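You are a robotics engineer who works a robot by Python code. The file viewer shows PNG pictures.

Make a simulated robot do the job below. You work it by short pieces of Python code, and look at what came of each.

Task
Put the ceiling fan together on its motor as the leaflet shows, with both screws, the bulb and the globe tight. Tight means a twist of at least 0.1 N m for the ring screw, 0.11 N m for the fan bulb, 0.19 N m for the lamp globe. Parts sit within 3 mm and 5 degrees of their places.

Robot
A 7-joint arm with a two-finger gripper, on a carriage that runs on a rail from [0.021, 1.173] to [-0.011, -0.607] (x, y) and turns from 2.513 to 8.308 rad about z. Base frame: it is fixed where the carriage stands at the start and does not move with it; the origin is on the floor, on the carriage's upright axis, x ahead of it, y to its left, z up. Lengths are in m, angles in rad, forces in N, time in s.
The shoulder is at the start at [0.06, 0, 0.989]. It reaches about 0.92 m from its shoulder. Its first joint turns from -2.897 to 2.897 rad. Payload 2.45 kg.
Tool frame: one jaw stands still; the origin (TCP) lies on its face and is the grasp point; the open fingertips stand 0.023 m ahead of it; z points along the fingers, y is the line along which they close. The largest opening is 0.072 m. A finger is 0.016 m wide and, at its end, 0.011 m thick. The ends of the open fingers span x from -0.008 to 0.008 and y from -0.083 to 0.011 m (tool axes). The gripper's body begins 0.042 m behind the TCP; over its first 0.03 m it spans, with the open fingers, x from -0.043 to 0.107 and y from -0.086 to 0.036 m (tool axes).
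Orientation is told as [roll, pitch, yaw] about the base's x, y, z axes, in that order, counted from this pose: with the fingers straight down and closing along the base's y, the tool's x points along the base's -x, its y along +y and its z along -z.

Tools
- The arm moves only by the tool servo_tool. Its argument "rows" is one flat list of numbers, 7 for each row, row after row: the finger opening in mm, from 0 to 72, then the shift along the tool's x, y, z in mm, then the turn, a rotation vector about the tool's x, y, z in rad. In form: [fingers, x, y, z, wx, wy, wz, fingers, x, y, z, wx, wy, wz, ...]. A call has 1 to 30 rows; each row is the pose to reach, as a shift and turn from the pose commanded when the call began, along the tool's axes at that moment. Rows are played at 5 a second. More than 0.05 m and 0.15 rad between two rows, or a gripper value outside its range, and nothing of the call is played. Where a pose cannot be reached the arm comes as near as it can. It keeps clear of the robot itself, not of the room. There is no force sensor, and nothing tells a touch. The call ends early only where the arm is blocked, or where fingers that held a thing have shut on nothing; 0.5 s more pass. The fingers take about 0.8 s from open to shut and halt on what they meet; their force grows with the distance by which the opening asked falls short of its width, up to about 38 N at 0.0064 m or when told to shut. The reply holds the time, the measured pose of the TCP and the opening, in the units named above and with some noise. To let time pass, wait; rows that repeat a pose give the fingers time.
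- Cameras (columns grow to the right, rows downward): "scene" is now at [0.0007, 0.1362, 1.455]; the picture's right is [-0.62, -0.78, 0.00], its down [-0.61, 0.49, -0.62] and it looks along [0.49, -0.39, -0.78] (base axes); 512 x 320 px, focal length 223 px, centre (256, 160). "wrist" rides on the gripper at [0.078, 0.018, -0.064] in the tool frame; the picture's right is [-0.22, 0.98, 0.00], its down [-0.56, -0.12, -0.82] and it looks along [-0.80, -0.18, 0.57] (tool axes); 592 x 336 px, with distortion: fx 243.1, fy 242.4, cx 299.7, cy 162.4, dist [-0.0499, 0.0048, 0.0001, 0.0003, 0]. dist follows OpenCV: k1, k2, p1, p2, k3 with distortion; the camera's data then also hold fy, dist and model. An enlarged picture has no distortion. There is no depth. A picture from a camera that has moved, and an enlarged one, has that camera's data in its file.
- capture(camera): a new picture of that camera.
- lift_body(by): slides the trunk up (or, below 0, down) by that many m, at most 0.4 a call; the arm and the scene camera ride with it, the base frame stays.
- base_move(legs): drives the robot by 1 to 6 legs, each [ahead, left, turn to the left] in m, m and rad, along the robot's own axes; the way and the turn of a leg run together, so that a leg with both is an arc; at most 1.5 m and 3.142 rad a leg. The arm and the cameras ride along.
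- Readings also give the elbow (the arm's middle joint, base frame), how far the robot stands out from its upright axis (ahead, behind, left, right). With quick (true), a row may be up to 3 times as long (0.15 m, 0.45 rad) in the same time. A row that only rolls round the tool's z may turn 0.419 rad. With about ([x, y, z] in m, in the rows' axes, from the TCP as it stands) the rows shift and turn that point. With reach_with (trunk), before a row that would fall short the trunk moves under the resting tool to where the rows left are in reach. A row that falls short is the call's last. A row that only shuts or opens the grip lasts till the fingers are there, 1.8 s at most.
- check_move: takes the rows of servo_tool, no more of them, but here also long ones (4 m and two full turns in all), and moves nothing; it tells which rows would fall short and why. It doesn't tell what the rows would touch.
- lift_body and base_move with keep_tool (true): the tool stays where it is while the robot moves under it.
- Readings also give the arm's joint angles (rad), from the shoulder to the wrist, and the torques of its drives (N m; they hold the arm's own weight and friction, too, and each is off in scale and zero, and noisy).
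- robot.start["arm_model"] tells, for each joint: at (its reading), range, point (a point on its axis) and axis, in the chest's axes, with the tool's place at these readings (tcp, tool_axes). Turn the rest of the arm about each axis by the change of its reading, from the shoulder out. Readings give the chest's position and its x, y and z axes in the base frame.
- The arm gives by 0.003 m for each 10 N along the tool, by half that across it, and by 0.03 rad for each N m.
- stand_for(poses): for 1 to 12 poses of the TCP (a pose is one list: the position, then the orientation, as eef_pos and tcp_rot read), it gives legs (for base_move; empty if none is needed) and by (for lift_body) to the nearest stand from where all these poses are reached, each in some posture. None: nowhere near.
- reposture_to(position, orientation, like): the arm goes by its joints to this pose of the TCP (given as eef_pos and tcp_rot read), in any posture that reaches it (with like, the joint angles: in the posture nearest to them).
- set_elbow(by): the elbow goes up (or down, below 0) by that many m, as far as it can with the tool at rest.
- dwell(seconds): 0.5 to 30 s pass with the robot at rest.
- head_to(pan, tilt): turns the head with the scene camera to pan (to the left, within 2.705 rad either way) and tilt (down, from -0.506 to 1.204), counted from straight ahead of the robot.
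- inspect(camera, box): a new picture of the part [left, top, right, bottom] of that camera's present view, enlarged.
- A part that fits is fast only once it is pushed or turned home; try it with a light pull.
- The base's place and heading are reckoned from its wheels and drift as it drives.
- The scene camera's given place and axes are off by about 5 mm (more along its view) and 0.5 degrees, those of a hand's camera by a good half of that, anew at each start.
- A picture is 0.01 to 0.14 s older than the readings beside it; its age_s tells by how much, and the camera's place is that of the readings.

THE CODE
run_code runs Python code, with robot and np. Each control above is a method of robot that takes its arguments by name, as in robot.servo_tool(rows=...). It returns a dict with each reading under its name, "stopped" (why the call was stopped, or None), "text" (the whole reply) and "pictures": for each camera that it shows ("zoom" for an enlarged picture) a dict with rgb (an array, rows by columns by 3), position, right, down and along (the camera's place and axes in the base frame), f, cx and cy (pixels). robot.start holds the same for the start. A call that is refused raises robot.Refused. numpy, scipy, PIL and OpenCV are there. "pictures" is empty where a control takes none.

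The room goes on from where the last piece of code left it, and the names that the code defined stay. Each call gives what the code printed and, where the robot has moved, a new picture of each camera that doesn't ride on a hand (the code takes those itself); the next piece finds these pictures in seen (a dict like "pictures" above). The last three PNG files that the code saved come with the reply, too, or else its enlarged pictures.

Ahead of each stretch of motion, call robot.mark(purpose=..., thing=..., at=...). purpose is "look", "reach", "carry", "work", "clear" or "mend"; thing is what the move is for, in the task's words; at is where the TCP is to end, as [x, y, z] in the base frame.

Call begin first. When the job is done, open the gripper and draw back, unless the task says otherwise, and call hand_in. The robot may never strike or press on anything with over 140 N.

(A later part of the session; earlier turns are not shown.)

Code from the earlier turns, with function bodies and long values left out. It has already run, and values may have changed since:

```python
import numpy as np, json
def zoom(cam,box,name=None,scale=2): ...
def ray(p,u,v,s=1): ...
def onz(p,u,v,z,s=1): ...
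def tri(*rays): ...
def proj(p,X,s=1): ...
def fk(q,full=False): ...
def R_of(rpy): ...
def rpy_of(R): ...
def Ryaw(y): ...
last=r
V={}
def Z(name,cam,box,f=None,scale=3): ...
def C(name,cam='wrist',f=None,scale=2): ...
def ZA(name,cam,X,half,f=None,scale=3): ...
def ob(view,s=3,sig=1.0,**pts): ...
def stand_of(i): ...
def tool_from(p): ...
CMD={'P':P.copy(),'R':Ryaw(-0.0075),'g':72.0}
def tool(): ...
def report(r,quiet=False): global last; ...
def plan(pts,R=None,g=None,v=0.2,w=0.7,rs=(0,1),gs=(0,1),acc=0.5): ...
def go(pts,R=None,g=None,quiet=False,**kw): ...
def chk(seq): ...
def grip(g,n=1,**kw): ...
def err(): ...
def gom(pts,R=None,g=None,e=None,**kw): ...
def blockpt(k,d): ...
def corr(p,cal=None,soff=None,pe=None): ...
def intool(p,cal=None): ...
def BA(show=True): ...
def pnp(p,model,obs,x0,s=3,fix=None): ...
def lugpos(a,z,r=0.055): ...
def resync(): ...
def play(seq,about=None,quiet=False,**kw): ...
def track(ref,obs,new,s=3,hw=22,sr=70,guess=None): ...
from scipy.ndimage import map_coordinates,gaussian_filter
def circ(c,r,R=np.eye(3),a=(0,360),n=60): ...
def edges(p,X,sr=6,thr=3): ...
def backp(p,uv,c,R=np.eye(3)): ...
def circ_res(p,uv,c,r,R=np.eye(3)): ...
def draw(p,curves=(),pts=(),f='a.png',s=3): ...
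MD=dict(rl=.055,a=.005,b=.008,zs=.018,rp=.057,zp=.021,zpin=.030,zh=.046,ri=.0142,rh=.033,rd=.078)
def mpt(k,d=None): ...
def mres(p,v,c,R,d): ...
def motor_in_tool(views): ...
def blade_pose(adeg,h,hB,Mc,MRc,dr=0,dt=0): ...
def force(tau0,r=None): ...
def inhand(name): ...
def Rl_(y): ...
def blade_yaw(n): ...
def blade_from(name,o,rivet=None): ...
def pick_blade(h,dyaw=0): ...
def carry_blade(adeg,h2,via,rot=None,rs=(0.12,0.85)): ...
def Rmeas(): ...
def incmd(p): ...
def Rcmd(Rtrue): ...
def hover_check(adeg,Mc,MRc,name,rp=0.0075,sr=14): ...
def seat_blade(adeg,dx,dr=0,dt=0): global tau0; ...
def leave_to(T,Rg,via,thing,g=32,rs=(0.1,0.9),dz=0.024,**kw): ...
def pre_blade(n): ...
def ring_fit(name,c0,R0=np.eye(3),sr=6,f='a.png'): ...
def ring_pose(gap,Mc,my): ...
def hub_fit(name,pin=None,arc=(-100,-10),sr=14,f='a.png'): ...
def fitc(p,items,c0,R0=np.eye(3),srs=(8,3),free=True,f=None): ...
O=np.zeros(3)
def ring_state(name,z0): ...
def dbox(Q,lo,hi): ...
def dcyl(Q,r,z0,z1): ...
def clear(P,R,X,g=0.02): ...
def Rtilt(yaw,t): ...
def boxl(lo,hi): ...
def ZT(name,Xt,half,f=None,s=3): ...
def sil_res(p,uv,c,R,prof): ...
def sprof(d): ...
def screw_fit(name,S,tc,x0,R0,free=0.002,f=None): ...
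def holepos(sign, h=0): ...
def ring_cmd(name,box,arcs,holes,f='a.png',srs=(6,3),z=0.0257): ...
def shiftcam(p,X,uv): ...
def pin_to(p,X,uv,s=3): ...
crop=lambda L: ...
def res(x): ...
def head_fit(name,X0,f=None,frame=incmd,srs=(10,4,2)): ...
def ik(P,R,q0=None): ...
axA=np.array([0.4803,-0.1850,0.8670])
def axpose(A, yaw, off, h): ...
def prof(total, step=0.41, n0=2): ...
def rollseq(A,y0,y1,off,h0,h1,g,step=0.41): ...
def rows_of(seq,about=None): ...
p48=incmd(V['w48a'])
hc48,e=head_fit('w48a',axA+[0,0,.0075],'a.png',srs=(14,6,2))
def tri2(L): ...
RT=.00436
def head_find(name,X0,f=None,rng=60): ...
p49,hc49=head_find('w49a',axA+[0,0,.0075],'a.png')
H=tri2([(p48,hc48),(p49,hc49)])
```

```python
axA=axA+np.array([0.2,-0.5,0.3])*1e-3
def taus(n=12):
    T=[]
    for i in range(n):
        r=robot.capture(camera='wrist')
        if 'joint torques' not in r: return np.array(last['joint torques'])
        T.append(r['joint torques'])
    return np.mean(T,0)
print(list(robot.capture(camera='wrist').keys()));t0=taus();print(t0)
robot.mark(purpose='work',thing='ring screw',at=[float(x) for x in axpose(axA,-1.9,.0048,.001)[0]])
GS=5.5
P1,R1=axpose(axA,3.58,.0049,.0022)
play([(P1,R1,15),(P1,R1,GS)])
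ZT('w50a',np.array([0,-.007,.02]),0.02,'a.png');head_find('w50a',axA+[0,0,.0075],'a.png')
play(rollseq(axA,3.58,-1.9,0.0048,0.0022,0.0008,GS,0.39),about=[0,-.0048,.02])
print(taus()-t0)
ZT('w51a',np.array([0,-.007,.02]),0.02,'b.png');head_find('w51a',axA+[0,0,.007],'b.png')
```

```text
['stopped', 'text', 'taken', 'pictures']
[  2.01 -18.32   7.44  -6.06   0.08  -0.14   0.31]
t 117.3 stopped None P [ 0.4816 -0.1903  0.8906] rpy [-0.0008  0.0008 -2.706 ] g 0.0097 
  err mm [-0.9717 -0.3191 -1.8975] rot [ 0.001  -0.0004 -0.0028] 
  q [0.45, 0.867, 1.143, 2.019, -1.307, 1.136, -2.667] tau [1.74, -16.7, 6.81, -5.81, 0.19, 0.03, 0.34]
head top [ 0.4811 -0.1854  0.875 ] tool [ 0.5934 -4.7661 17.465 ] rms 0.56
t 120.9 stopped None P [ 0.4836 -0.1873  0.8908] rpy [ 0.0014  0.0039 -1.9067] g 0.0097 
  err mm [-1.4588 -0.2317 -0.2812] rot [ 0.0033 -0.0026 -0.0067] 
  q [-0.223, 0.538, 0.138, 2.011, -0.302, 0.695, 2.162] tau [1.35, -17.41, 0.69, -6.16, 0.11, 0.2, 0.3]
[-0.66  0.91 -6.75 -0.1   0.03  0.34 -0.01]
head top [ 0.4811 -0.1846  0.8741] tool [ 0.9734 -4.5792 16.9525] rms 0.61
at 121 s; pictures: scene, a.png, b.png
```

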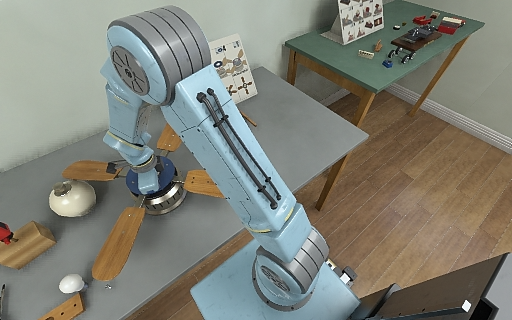

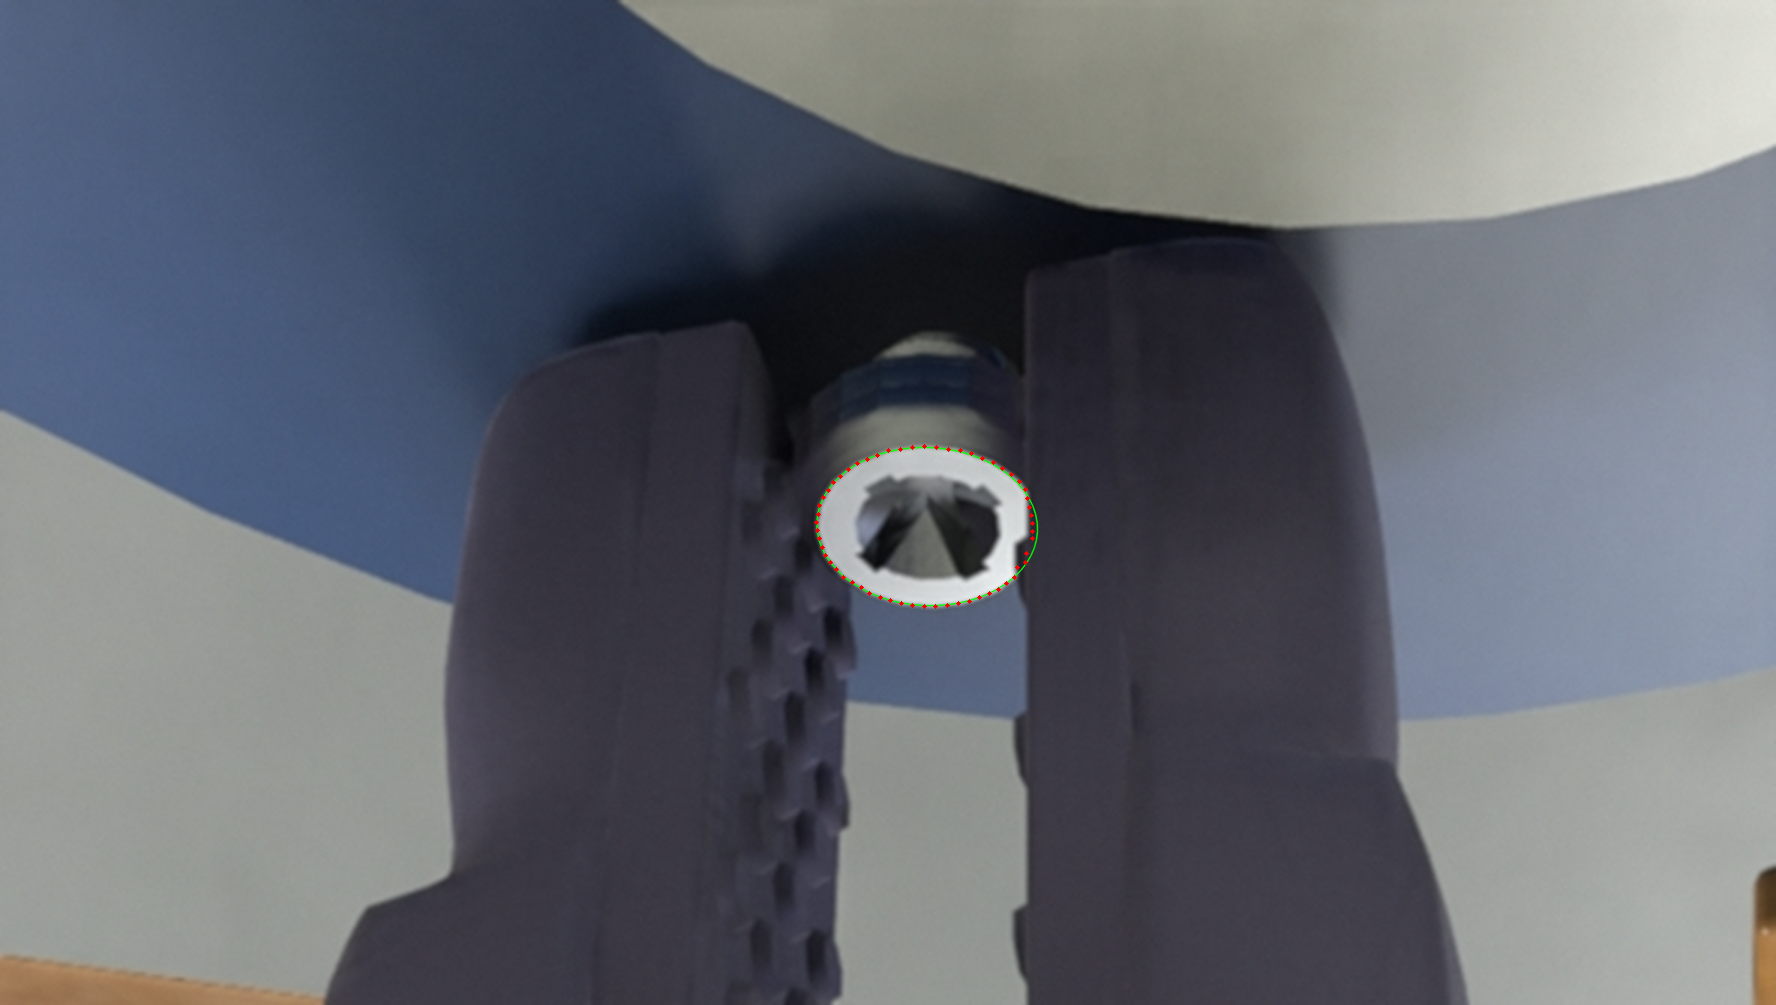

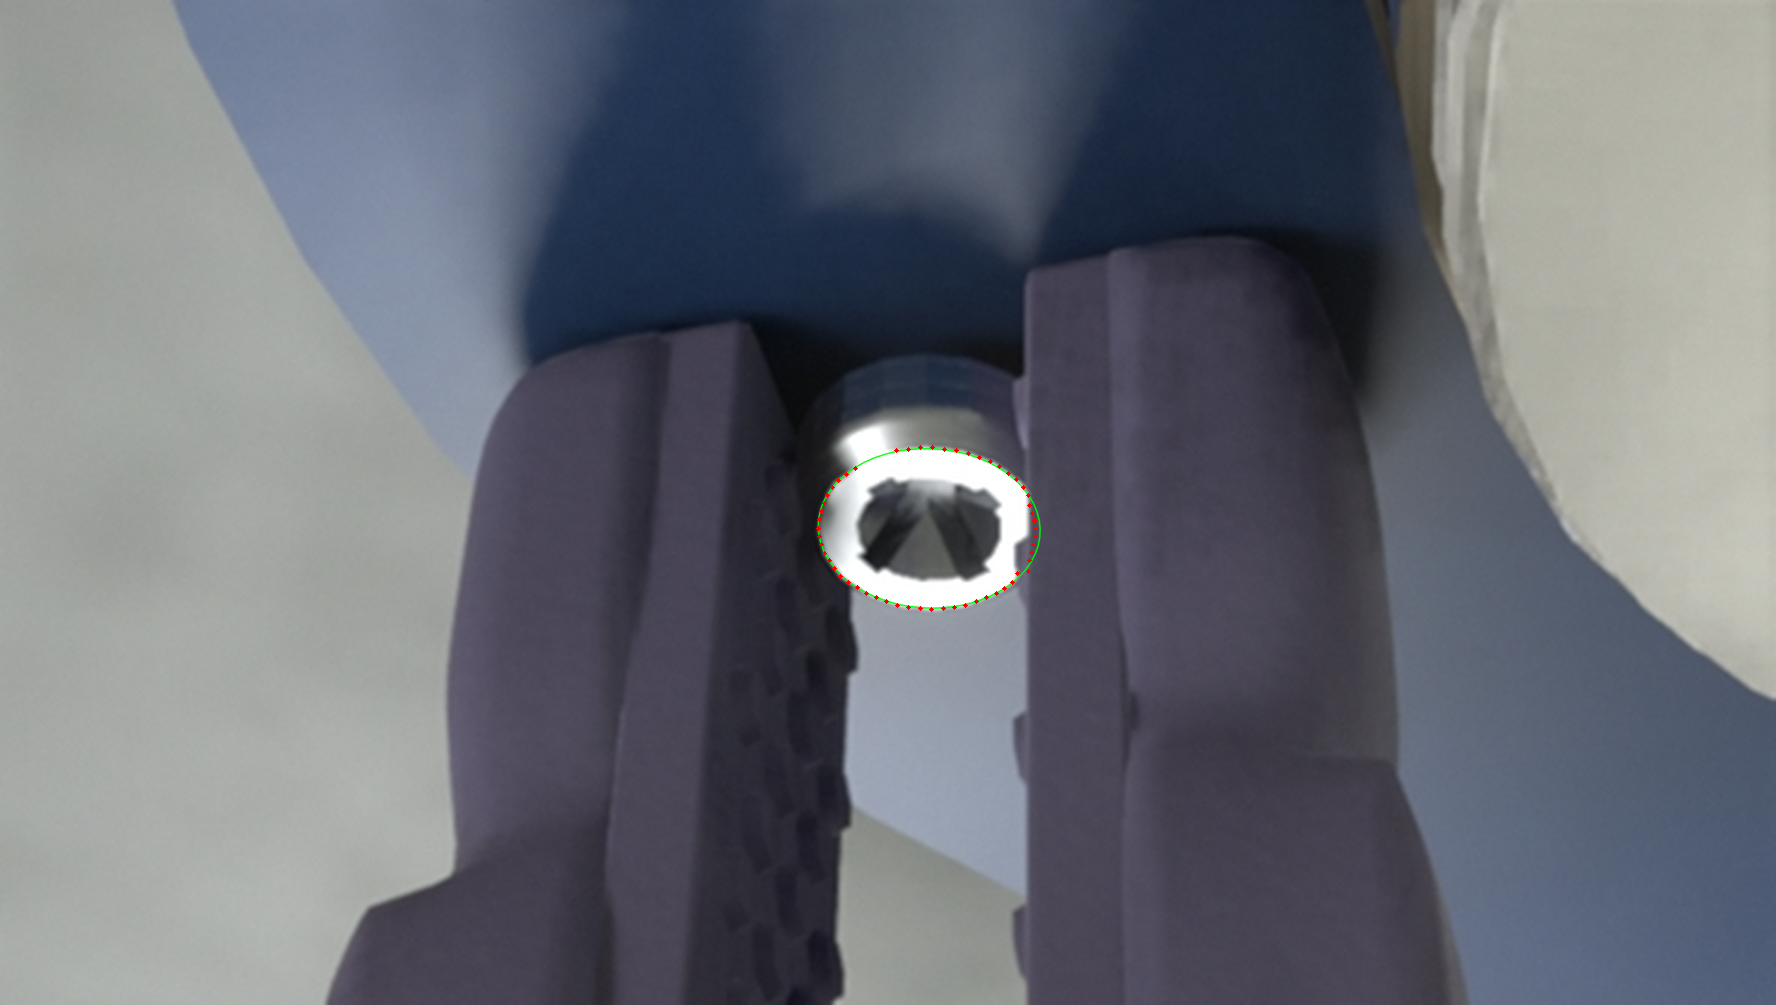

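```python
def hub_cmd(name,arc=(0,360),f=None,srs=(10,4,2),c0=None):
    c0=np.array([0.5378,-0.1858,0.8860]) if c0 is None else c0
    p=incmd(V['w1']);u=proj(p,circ(c0,.034));box=[max(0,u[:,0].min()-5),max(0,u[:,1].min()-5),min(592,u[:,0].max()+5),min(336,u[:,1].max()+5)]
    Z(name,'wrist',box);p=incmd(V[name])
    c,R,e=fitc(p,[(O,MD['rh'],arc,60),(O,MD['ri'],arc,40)],c0,srs=srs,free=False,f=f);print('hub',c,e);return c
def head_h(p,c,hb,sign):
    o=p['position'];d=c-o;A=hb+sign*0.057*np.array([1,-.012,0]);t=((A-o)[:2]@d[:2])/(d[:2]@d[:2]);X=o+t*d;print('head top under hub top',(X-A)*1e3);return X
hb=hub_cmd('w51h',f='c.png');p,c=head_find('w51a',axA+[0,0,.007]);head_h(p,c,hb,-1)
def rewind(A,y0,y1,h0,h1):
    P0,R0=CMD['P'],CMD['R'];P1,R1=axpose(A,y0,.0072,h0);P2,R2=axpose(A,y1,.0049,h1)
    seq=[(P0,R0,15),(P1,R1,15)]+rollseq(A,y0,y1,0.0072,h0,max(h0,h1+.0005),15,0.272)+[(P2,R2,15),(P2,R2,GS)]
    return play(seq)
rewind(axA,-1.9,3.7,0.0018,0.0015)
ZT('w52a',np.array([0,-.007,.02]),0.02,'a.png');p,c=head_find('w52a',axA+[0,0,.007],'a.png');hb=hub_cmd('w52h');head_h(p,c,hb,-1)
play(rollseq(axA,3.7,-2.5,0.0048,0.0015,0.0002,GS,0.4),about=[0,-.0048,.02])
ZT('w53a',np.array([0,-.007,.02]),0.02,'b.png');p,c=head_find('w53a',axA+[0,0,.006],'b.png');hb=hub_cmd('w53h',f='c.png');head_h(p,c,hb,-1)
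```

```text
hub [ 0.5377 -0.1858  0.8857] 0.68
head top [ 0.4811 -0.1846  0.8741] tool [ 0.9734 -4.5792 16.9525] rms 0.61
head top under hub top [ -0.0329   0.0227 -12.1785]
t 127.1 stopped None P [ 0.4808 -0.1903  0.8908] rpy [ 0.0006  0.0006 -2.5832] g 0.0097 
  err mm [-2.2799 -0.6926 -1.0093] rot [-0.0002 -0.0009  0.    ] 
  q [0.456, 0.874, 1.154, 2.021, -1.321, 1.147, -2.784] tau [1.32, -17.88, 7.31, -6.24, 0.09, -0.06, 0.29]
head top [ 0.4821 -0.1849  0.8745] tool [ 1.6772 -4.6042 17.2581] rms 0.52
hub [ 0.5385 -0.1859  0.8859] 0.7
head top under hub top [ -0.0464   0.1562 -12.032 ]
t 130.9 stopped None P [ 0.4817 -0.1898  0.889 ] rpy [-0.0027 -0.0025 -2.5087] g 0.0097 
  err mm [-1.6609 -0.4294 -1.5036] rot [ 0.0007  0.0036 -0.0087] 
  q [-0.33, 0.532, -0.005, 2.018, -0.173, 0.691, 2.644] tau [0.88, -18.48, 0.44, -8.15, 0.23, -0.07, 0.29]
head top [ 0.4818 -0.1847  0.8732] tool [ 1.5411 -4.6015 17.2757] rms 0.57
hub [ 0.5383 -0.186   0.8855] 0.74
head top under hub top [ -0.125    0.3293 -12.968 ]
at 131 s; pictures: scene, a.png, b.png, c.png
```

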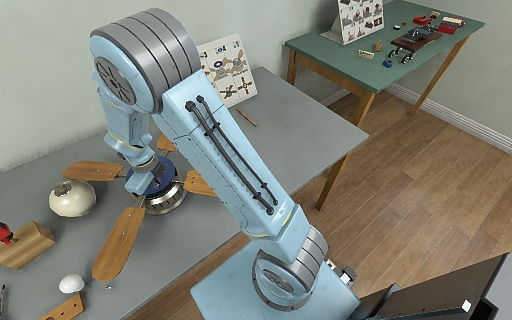

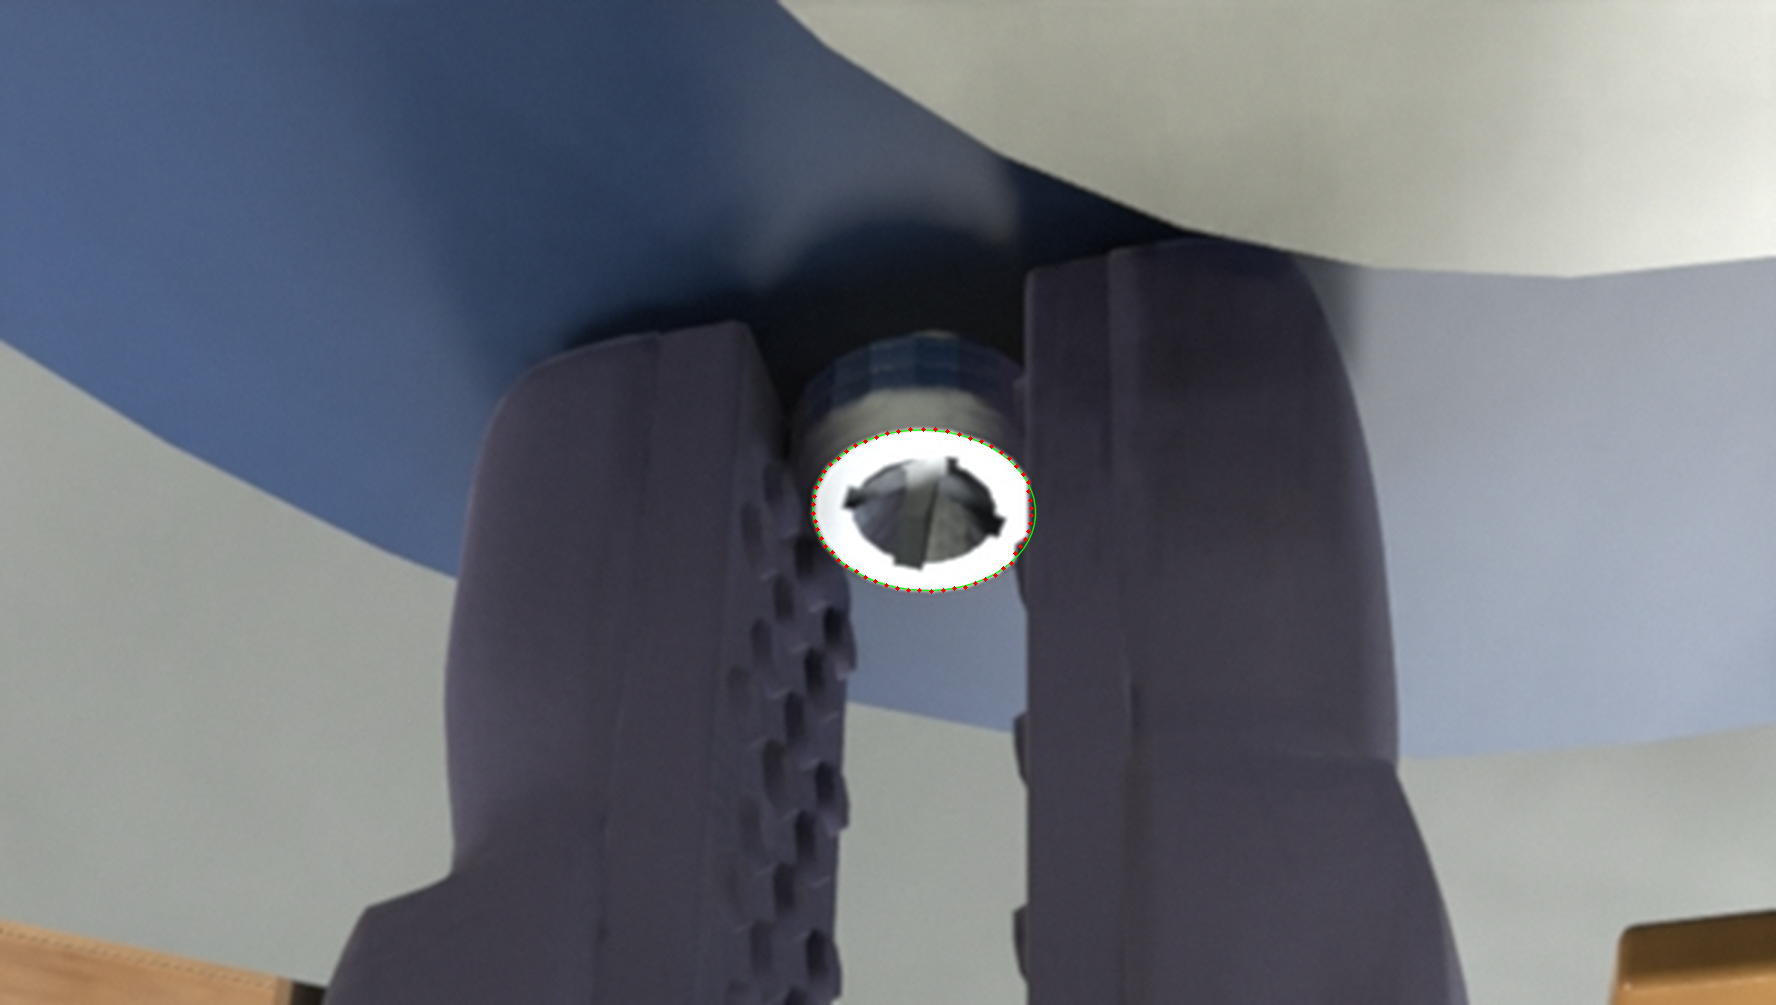

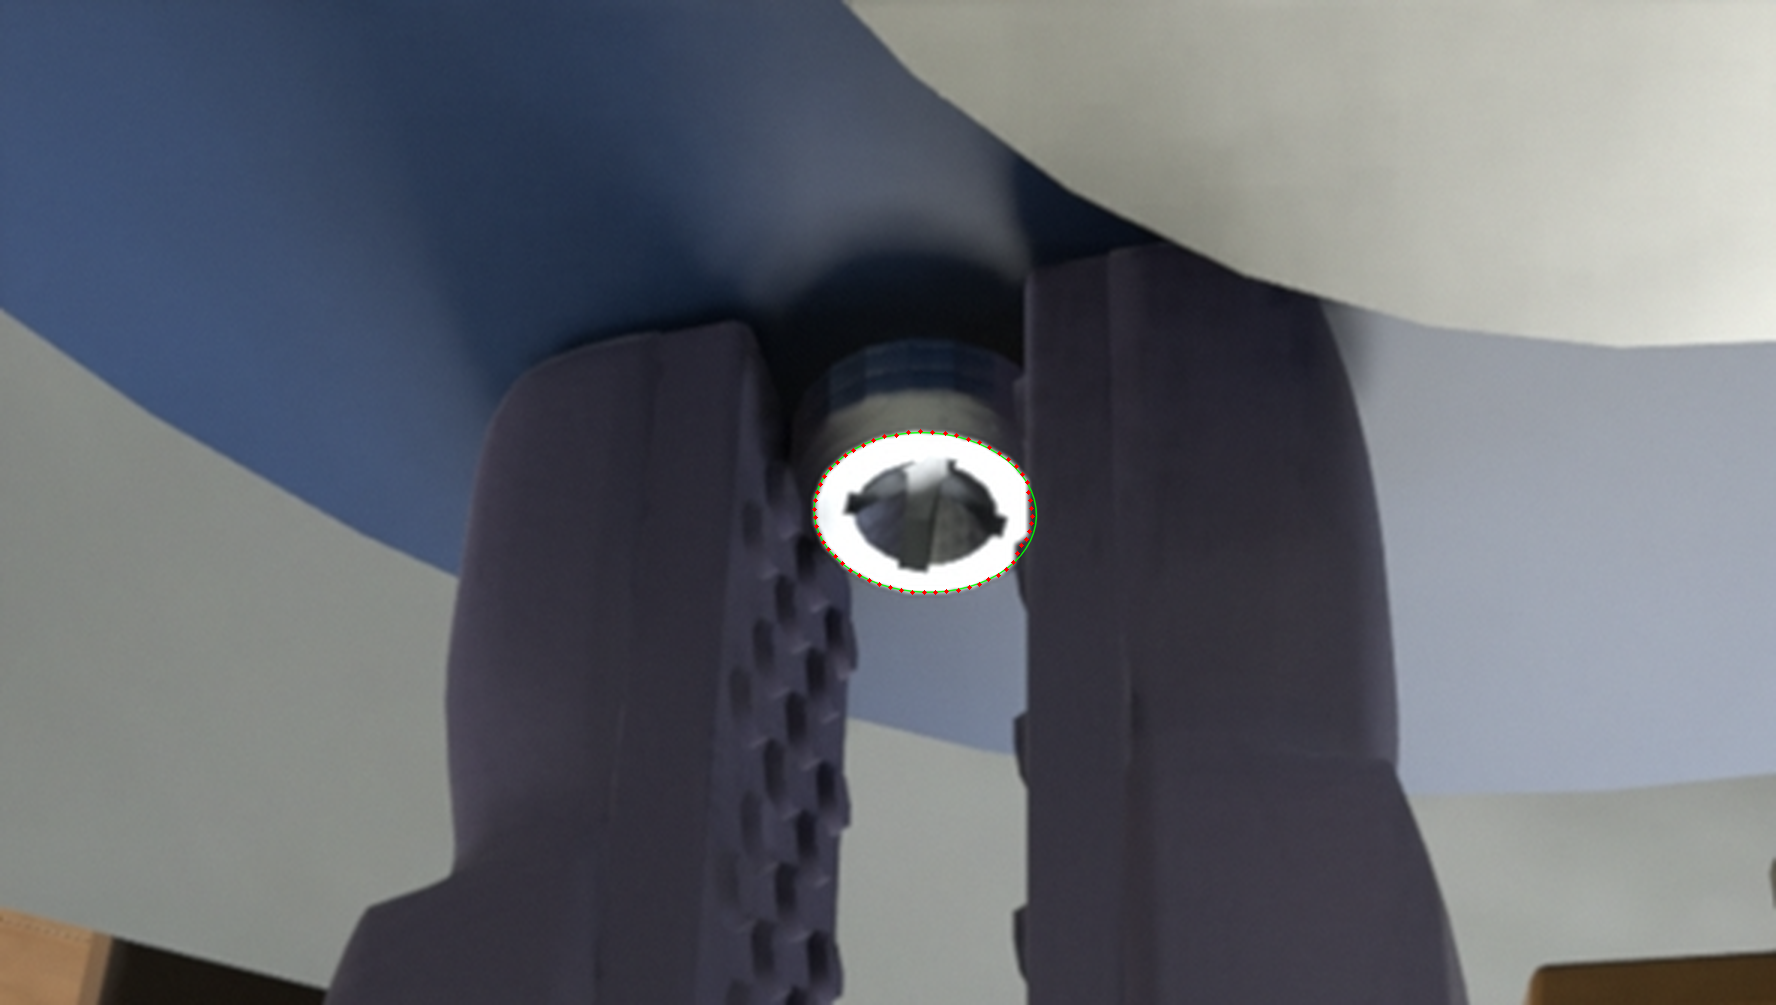

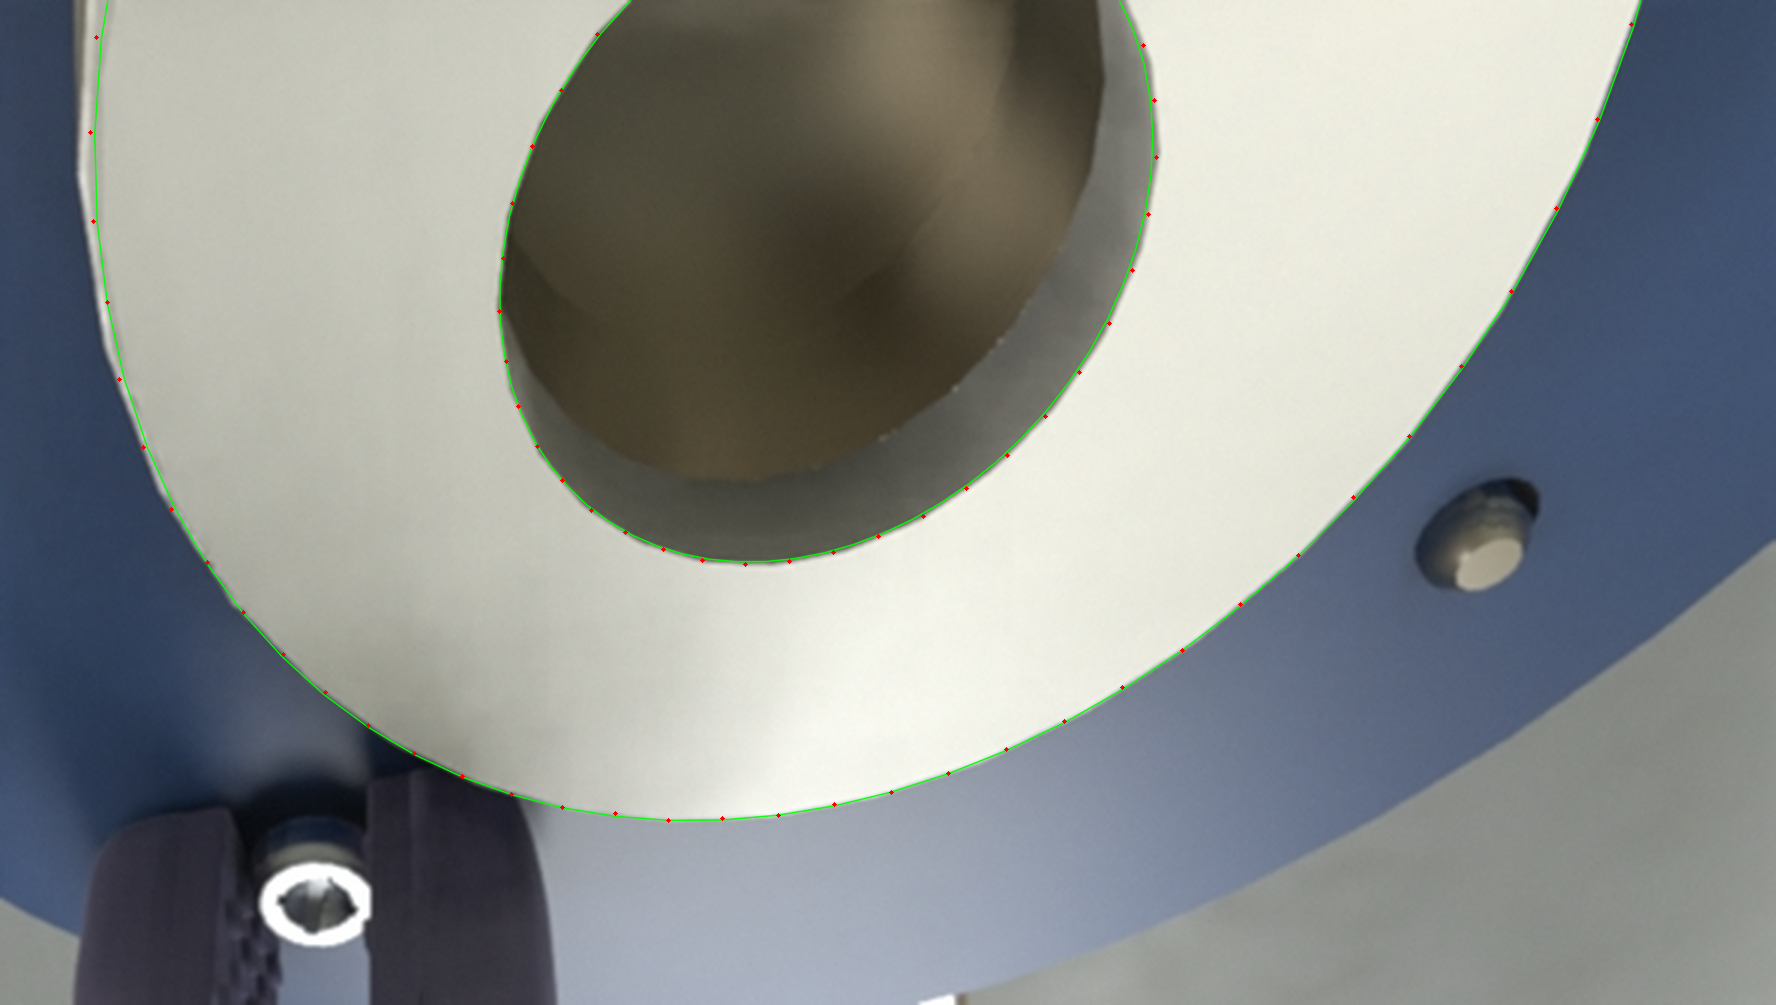

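```python
axA=np.array([0.4811,-0.1853,0.8673])
def cross_ang(p,c):
    I=gaussian_filter(p['rgb'].astype(float).mean(2),0.5);t=np.radians(np.arange(0,360,2));s=0
    for r in (.0030,.0031,.0032):
        u=proj(p,c+np.stack([np.cos(t),np.sin(t),0*t],1)*r);v=map_coordinates(I,[u[:,1]-.5,u[:,0]-.5],order=1)
        s=s+((v.mean()-v)*np.exp(4j*t)).sum()
    a=np.degrees(np.angle(s)/4);return round(a%90,1),round((a-np.degrees(rpy_of(Rmeas())[2]))%90,1)
NV=[54]
def look_screw(A,h,sign,f=None):
    n='w%d'%NV[0];NV[0]+=1
    ZT(n+'a',np.array([0,-.007,.02]),0.02,f);p,c=head_find(n+'a',A+[0,0,h],rng=30);print('  cross world/tool',cross_ang(p,c));hb=hub_cmd(n+'h');head_h(p,c,hb,sign)
print(cross_ang(p,c))
rewind(axA,-2.5,3.7,0.0012,0.0010)
look_screw(axA,.005,-1,'a.png')
play(rollseq(axA,3.7,-2.5,0.0048,0.0010,-0.0001,GS,0.4),about=[0,-.0048,.02])
look_screw(axA,.004,-1,'b.png')
```

```text
(np.float64(11.4), np.float64(65.1))
Traceback (most recent call last):
  File "code96", line 13, in <module>
    rewind(axA,-2.5,3.7,0.0012,0.0010)
    ~~~~~~^^^^^^^^^^^^^^^^^^^^^^^^^^^^
  File "code95", line 12, in rewind
    return play(seq)
  File "code28", line 5, in play
    r=robot.servo_tool(rows=rows_of(s,about),**kw)
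Refused: row 11 steps farther than a row can; nothing moved
at 131 s; pictures: scene
```

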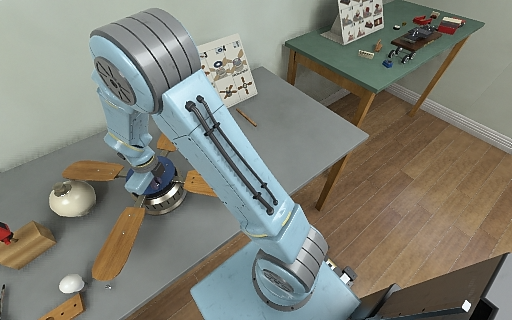

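```python
def rewind(A,y0,y1,h0,h1):
    P0,R0=CMD['P'],CMD['R'];P1,R1=axpose(A,y0,.0072,h0);P2,R2=axpose(A,y1,.0049,h1)
    seq=[(P0,R0,15),(P1,R1,15)]+rollseq(A,y0,y1,0.0072,h0,max(h0,h1+.0005),15,0.26)+[(P2,R2,15),(P2,R2,GS)]
    return play(seq,about=[0,-.0072,.02])
rewind(axA,-2.5,3.7,0.0012,0.0010)
look_screw(axA,.005,-1,'a.png')
play(rollseq(axA,3.7,-2.5,0.0048,0.0010,-0.0001,GS,0.4),about=[0,-.0048,.02])
look_screw(axA,.004,-1,'b.png')
```

```text
t 137.8 stopped None P [ 0.4819 -0.1911  0.8908] rpy [ 0.0006  0.0007 -2.5825] g 0.0097 
  err mm [-1.7613 -1.6409 -0.5113] rot [-0.0001 -0.0009  0.0007] 
  q [0.457, 0.885, 1.161, 2.019, -1.335, 1.155, -2.779] tau [2.46, -17.91, 6.51, -7.43, -0.23, -0.15, 0.31]
head top [ 0.482  -0.1849  0.8733] tool [ 0.9581 -4.7324 17.9799] rms 0.55
  cross world/tool (np.float64(11.3), np.float64(69.3))
hub [ 0.5388 -0.186   0.886 ] 0.72
head top under hub top [ -0.0752   0.2524 -13.0096]
t 141.6 stopped None P [ 0.4831 -0.1888  0.8886] rpy [-0.0028 -0.0042 -2.5074] g 0.0097 
  err mm [-0.9106  0.3163 -1.5694] rot [-0.0003  0.005  -0.0074] 
  q [-0.309, 0.534, 0.023, 2.014, -0.199, 0.695, 2.665] tau [1.11, -19.17, 0.73, -8.67, 0.33, -0.52, 0.4]
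head top [ 0.4817 -0.1849  0.8721] tool [ 0.7907 -4.726  18.0884] rms 0.56
  cross world/tool (np.float64(17.8), np.float64(71.4))
hub [ 0.5386 -0.1858  0.886 ] 0.73
head top under hub top [ -0.0669   0.1744 -13.999 ]
at 142 s; pictures: scene, a.png, b.png
```

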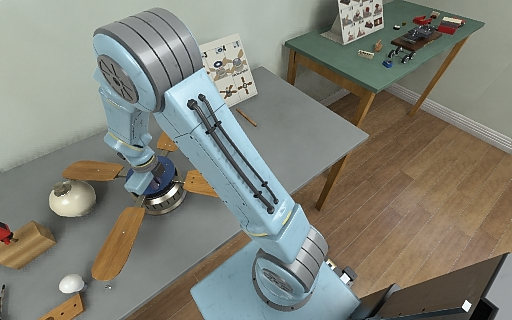

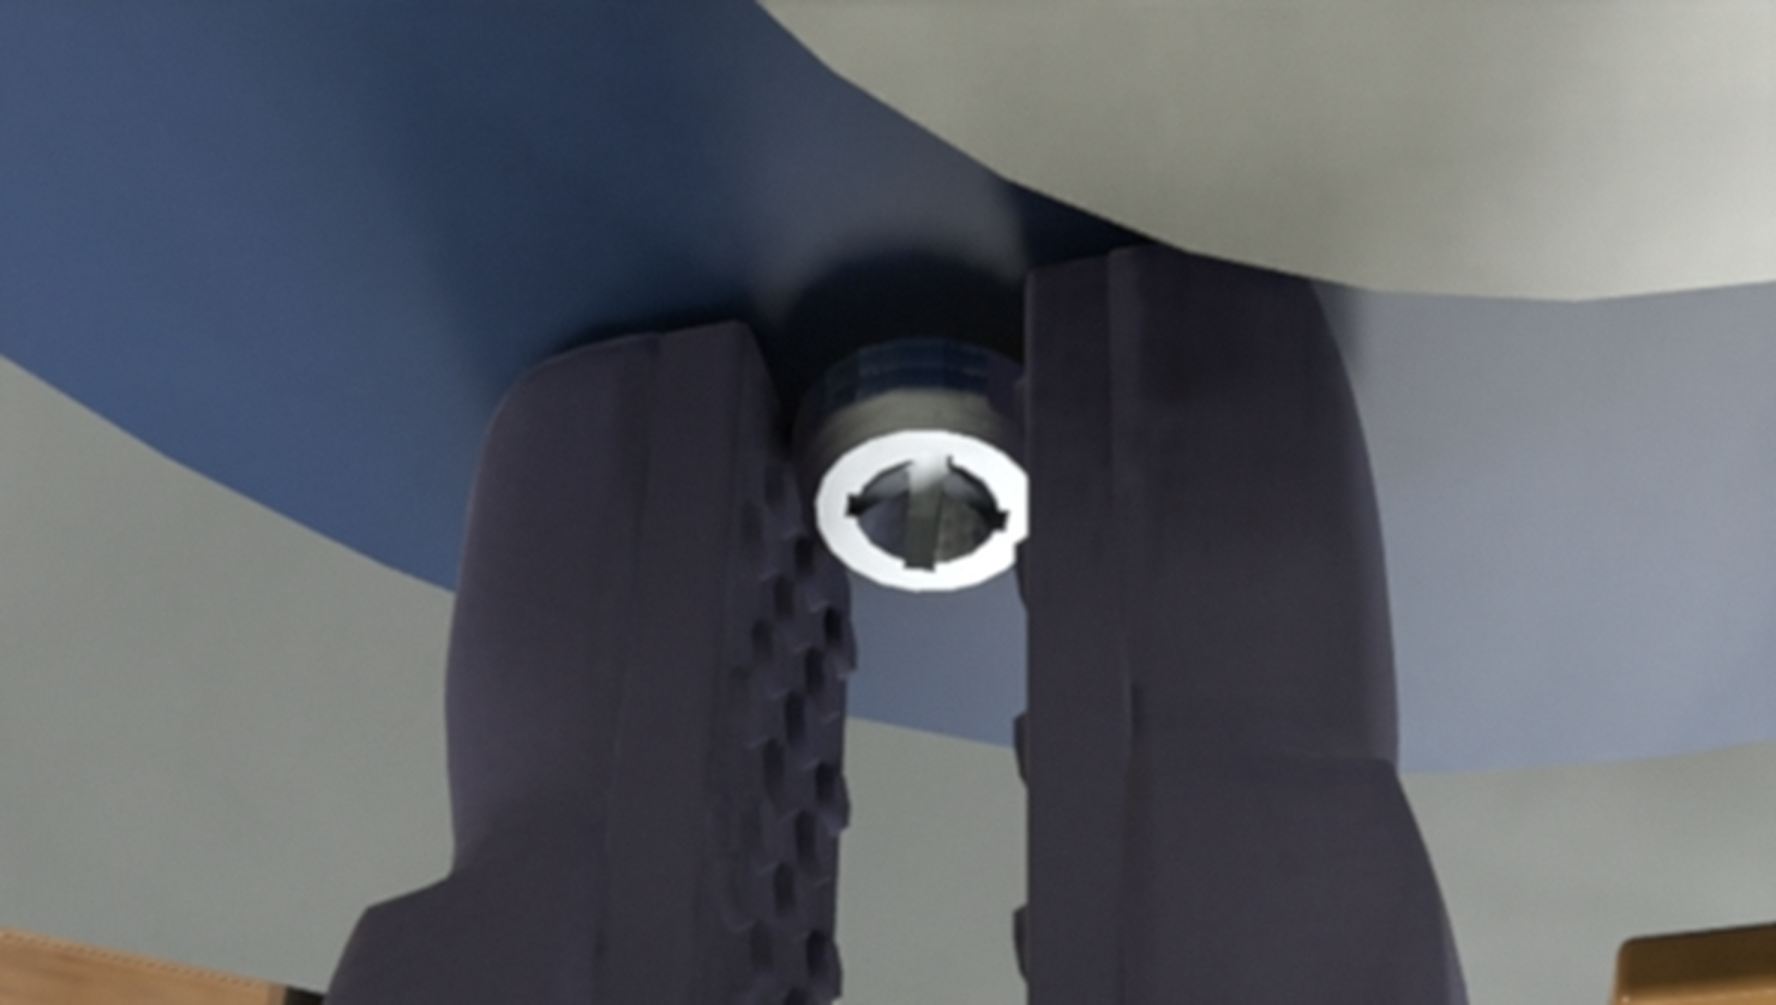

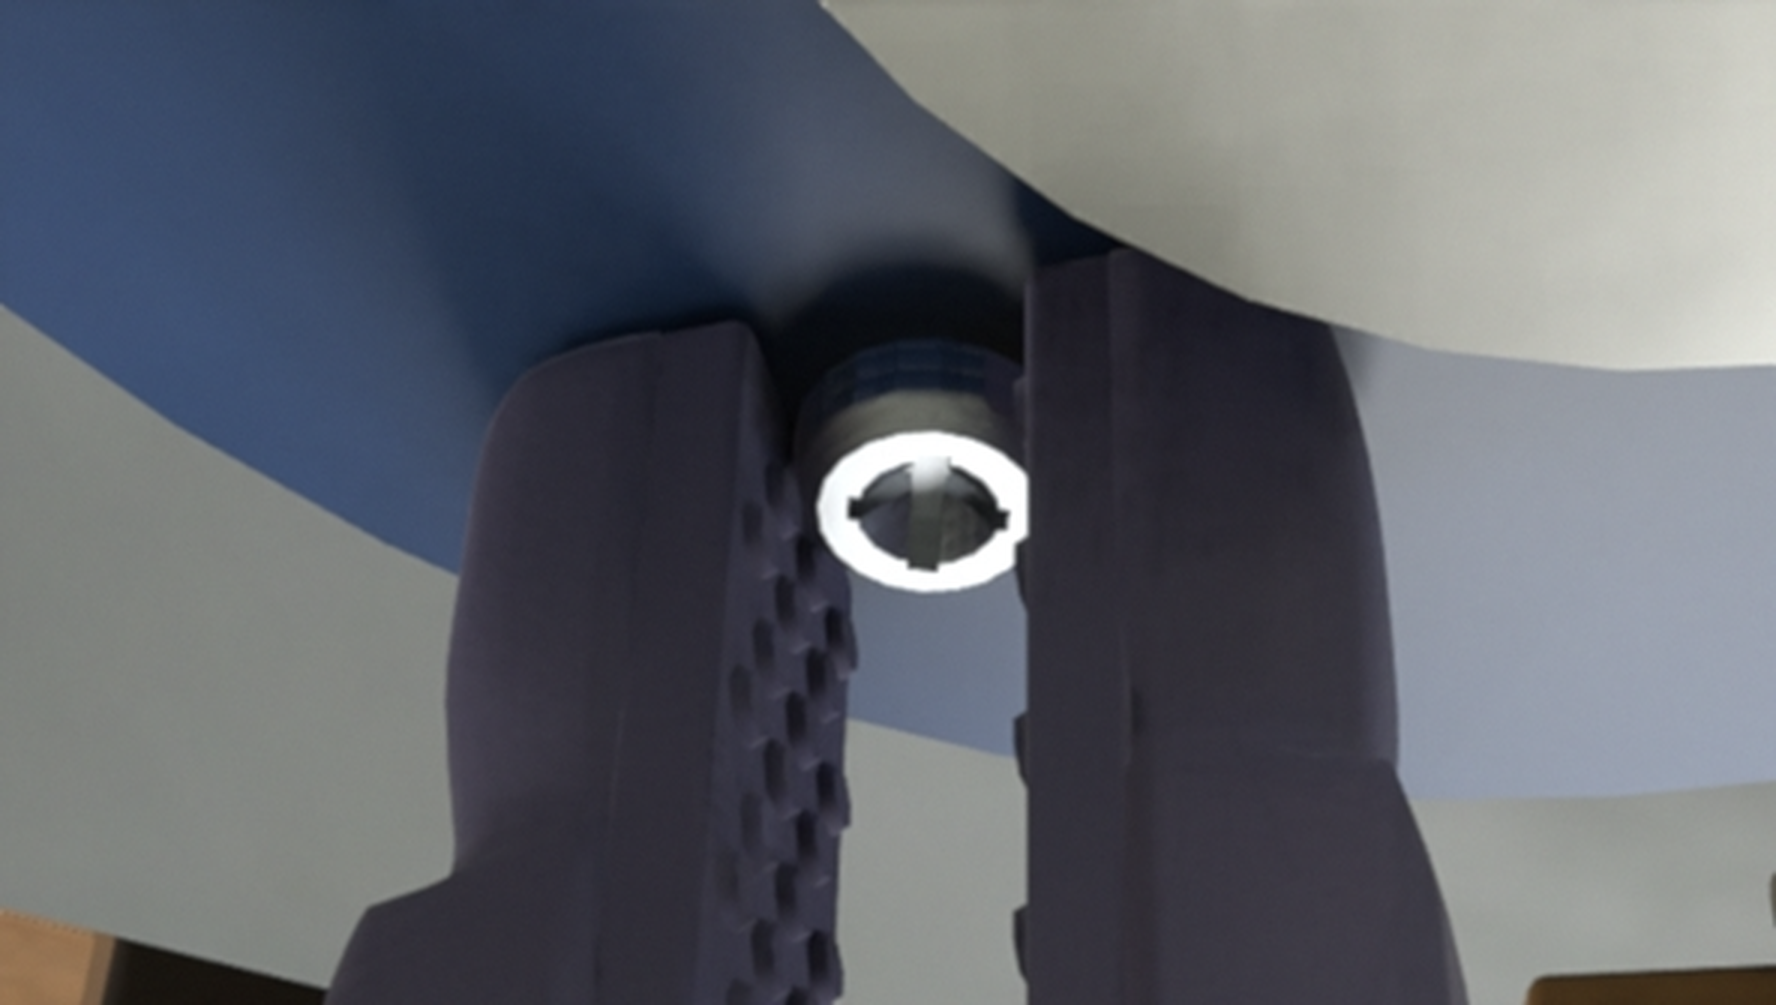

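```python
axA=np.array([0.4814,-0.1852,0.8673])
rewind(axA,-2.5,3.7,0.0007,0.0001)
look_screw(axA,.004,-1,'a.png')
play(rollseq(axA,3.7,-2.5,0.0048,0.0001,-0.0005,GS,0.4),about=[0,-.0048,.02])
look_screw(axA,.003,-1,'b.png')
```

```text
t 148.5 stopped None P [ 0.4807 -0.1887  0.8893] rpy [-0.0001  0.0037 -2.5825] g 0.0097 
  err mm [-3.3179  0.7007 -1.1367] rot [ 0.0021 -0.0031  0.0007] 
  q [0.454, 0.883, 1.157, 2.019, -1.332, 1.148, -2.777] tau [1.36, -17.46, 7.79, -6.19, 0.27, -0.12, 0.31]
head top [ 0.4819 -0.1852  0.872 ] tool [ 0.412  -4.6722 18.418 ] rms 0.66
  cross world/tool (np.float64(18.0), np.float64(76.0))
hub [ 0.5386 -0.1861  0.8856] 0.71
head top under hub top [ -0.0442   0.1477 -14.0026]
t 152.4 stopped None P [ 0.4819 -0.1876  0.8894] rpy [ 0.0018  0.0039 -2.4994] g 0.0097 
  err mm [-2.3495  1.3977 -0.3897] rot [ 0.0009 -0.0043  0.0006] 
  q [-0.284, 0.536, 0.054, 2.021, -0.225, 0.675, 2.691] tau [1.91, -17.93, 0.0, -7.16, -0.14, -0.13, 0.27]
head top [ 0.4822 -0.1849  0.8717] tool [ 0.8083 -4.582  18.1177] rms 0.69
  cross world/tool (np.float64(23.6), np.float64(76.8))
hub [ 0.5387 -0.1859  0.886 ] 0.74
head top under hub top [ -0.041    0.1038 -14.9305]
at 152 s; pictures: scene, a.png, b.png
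```

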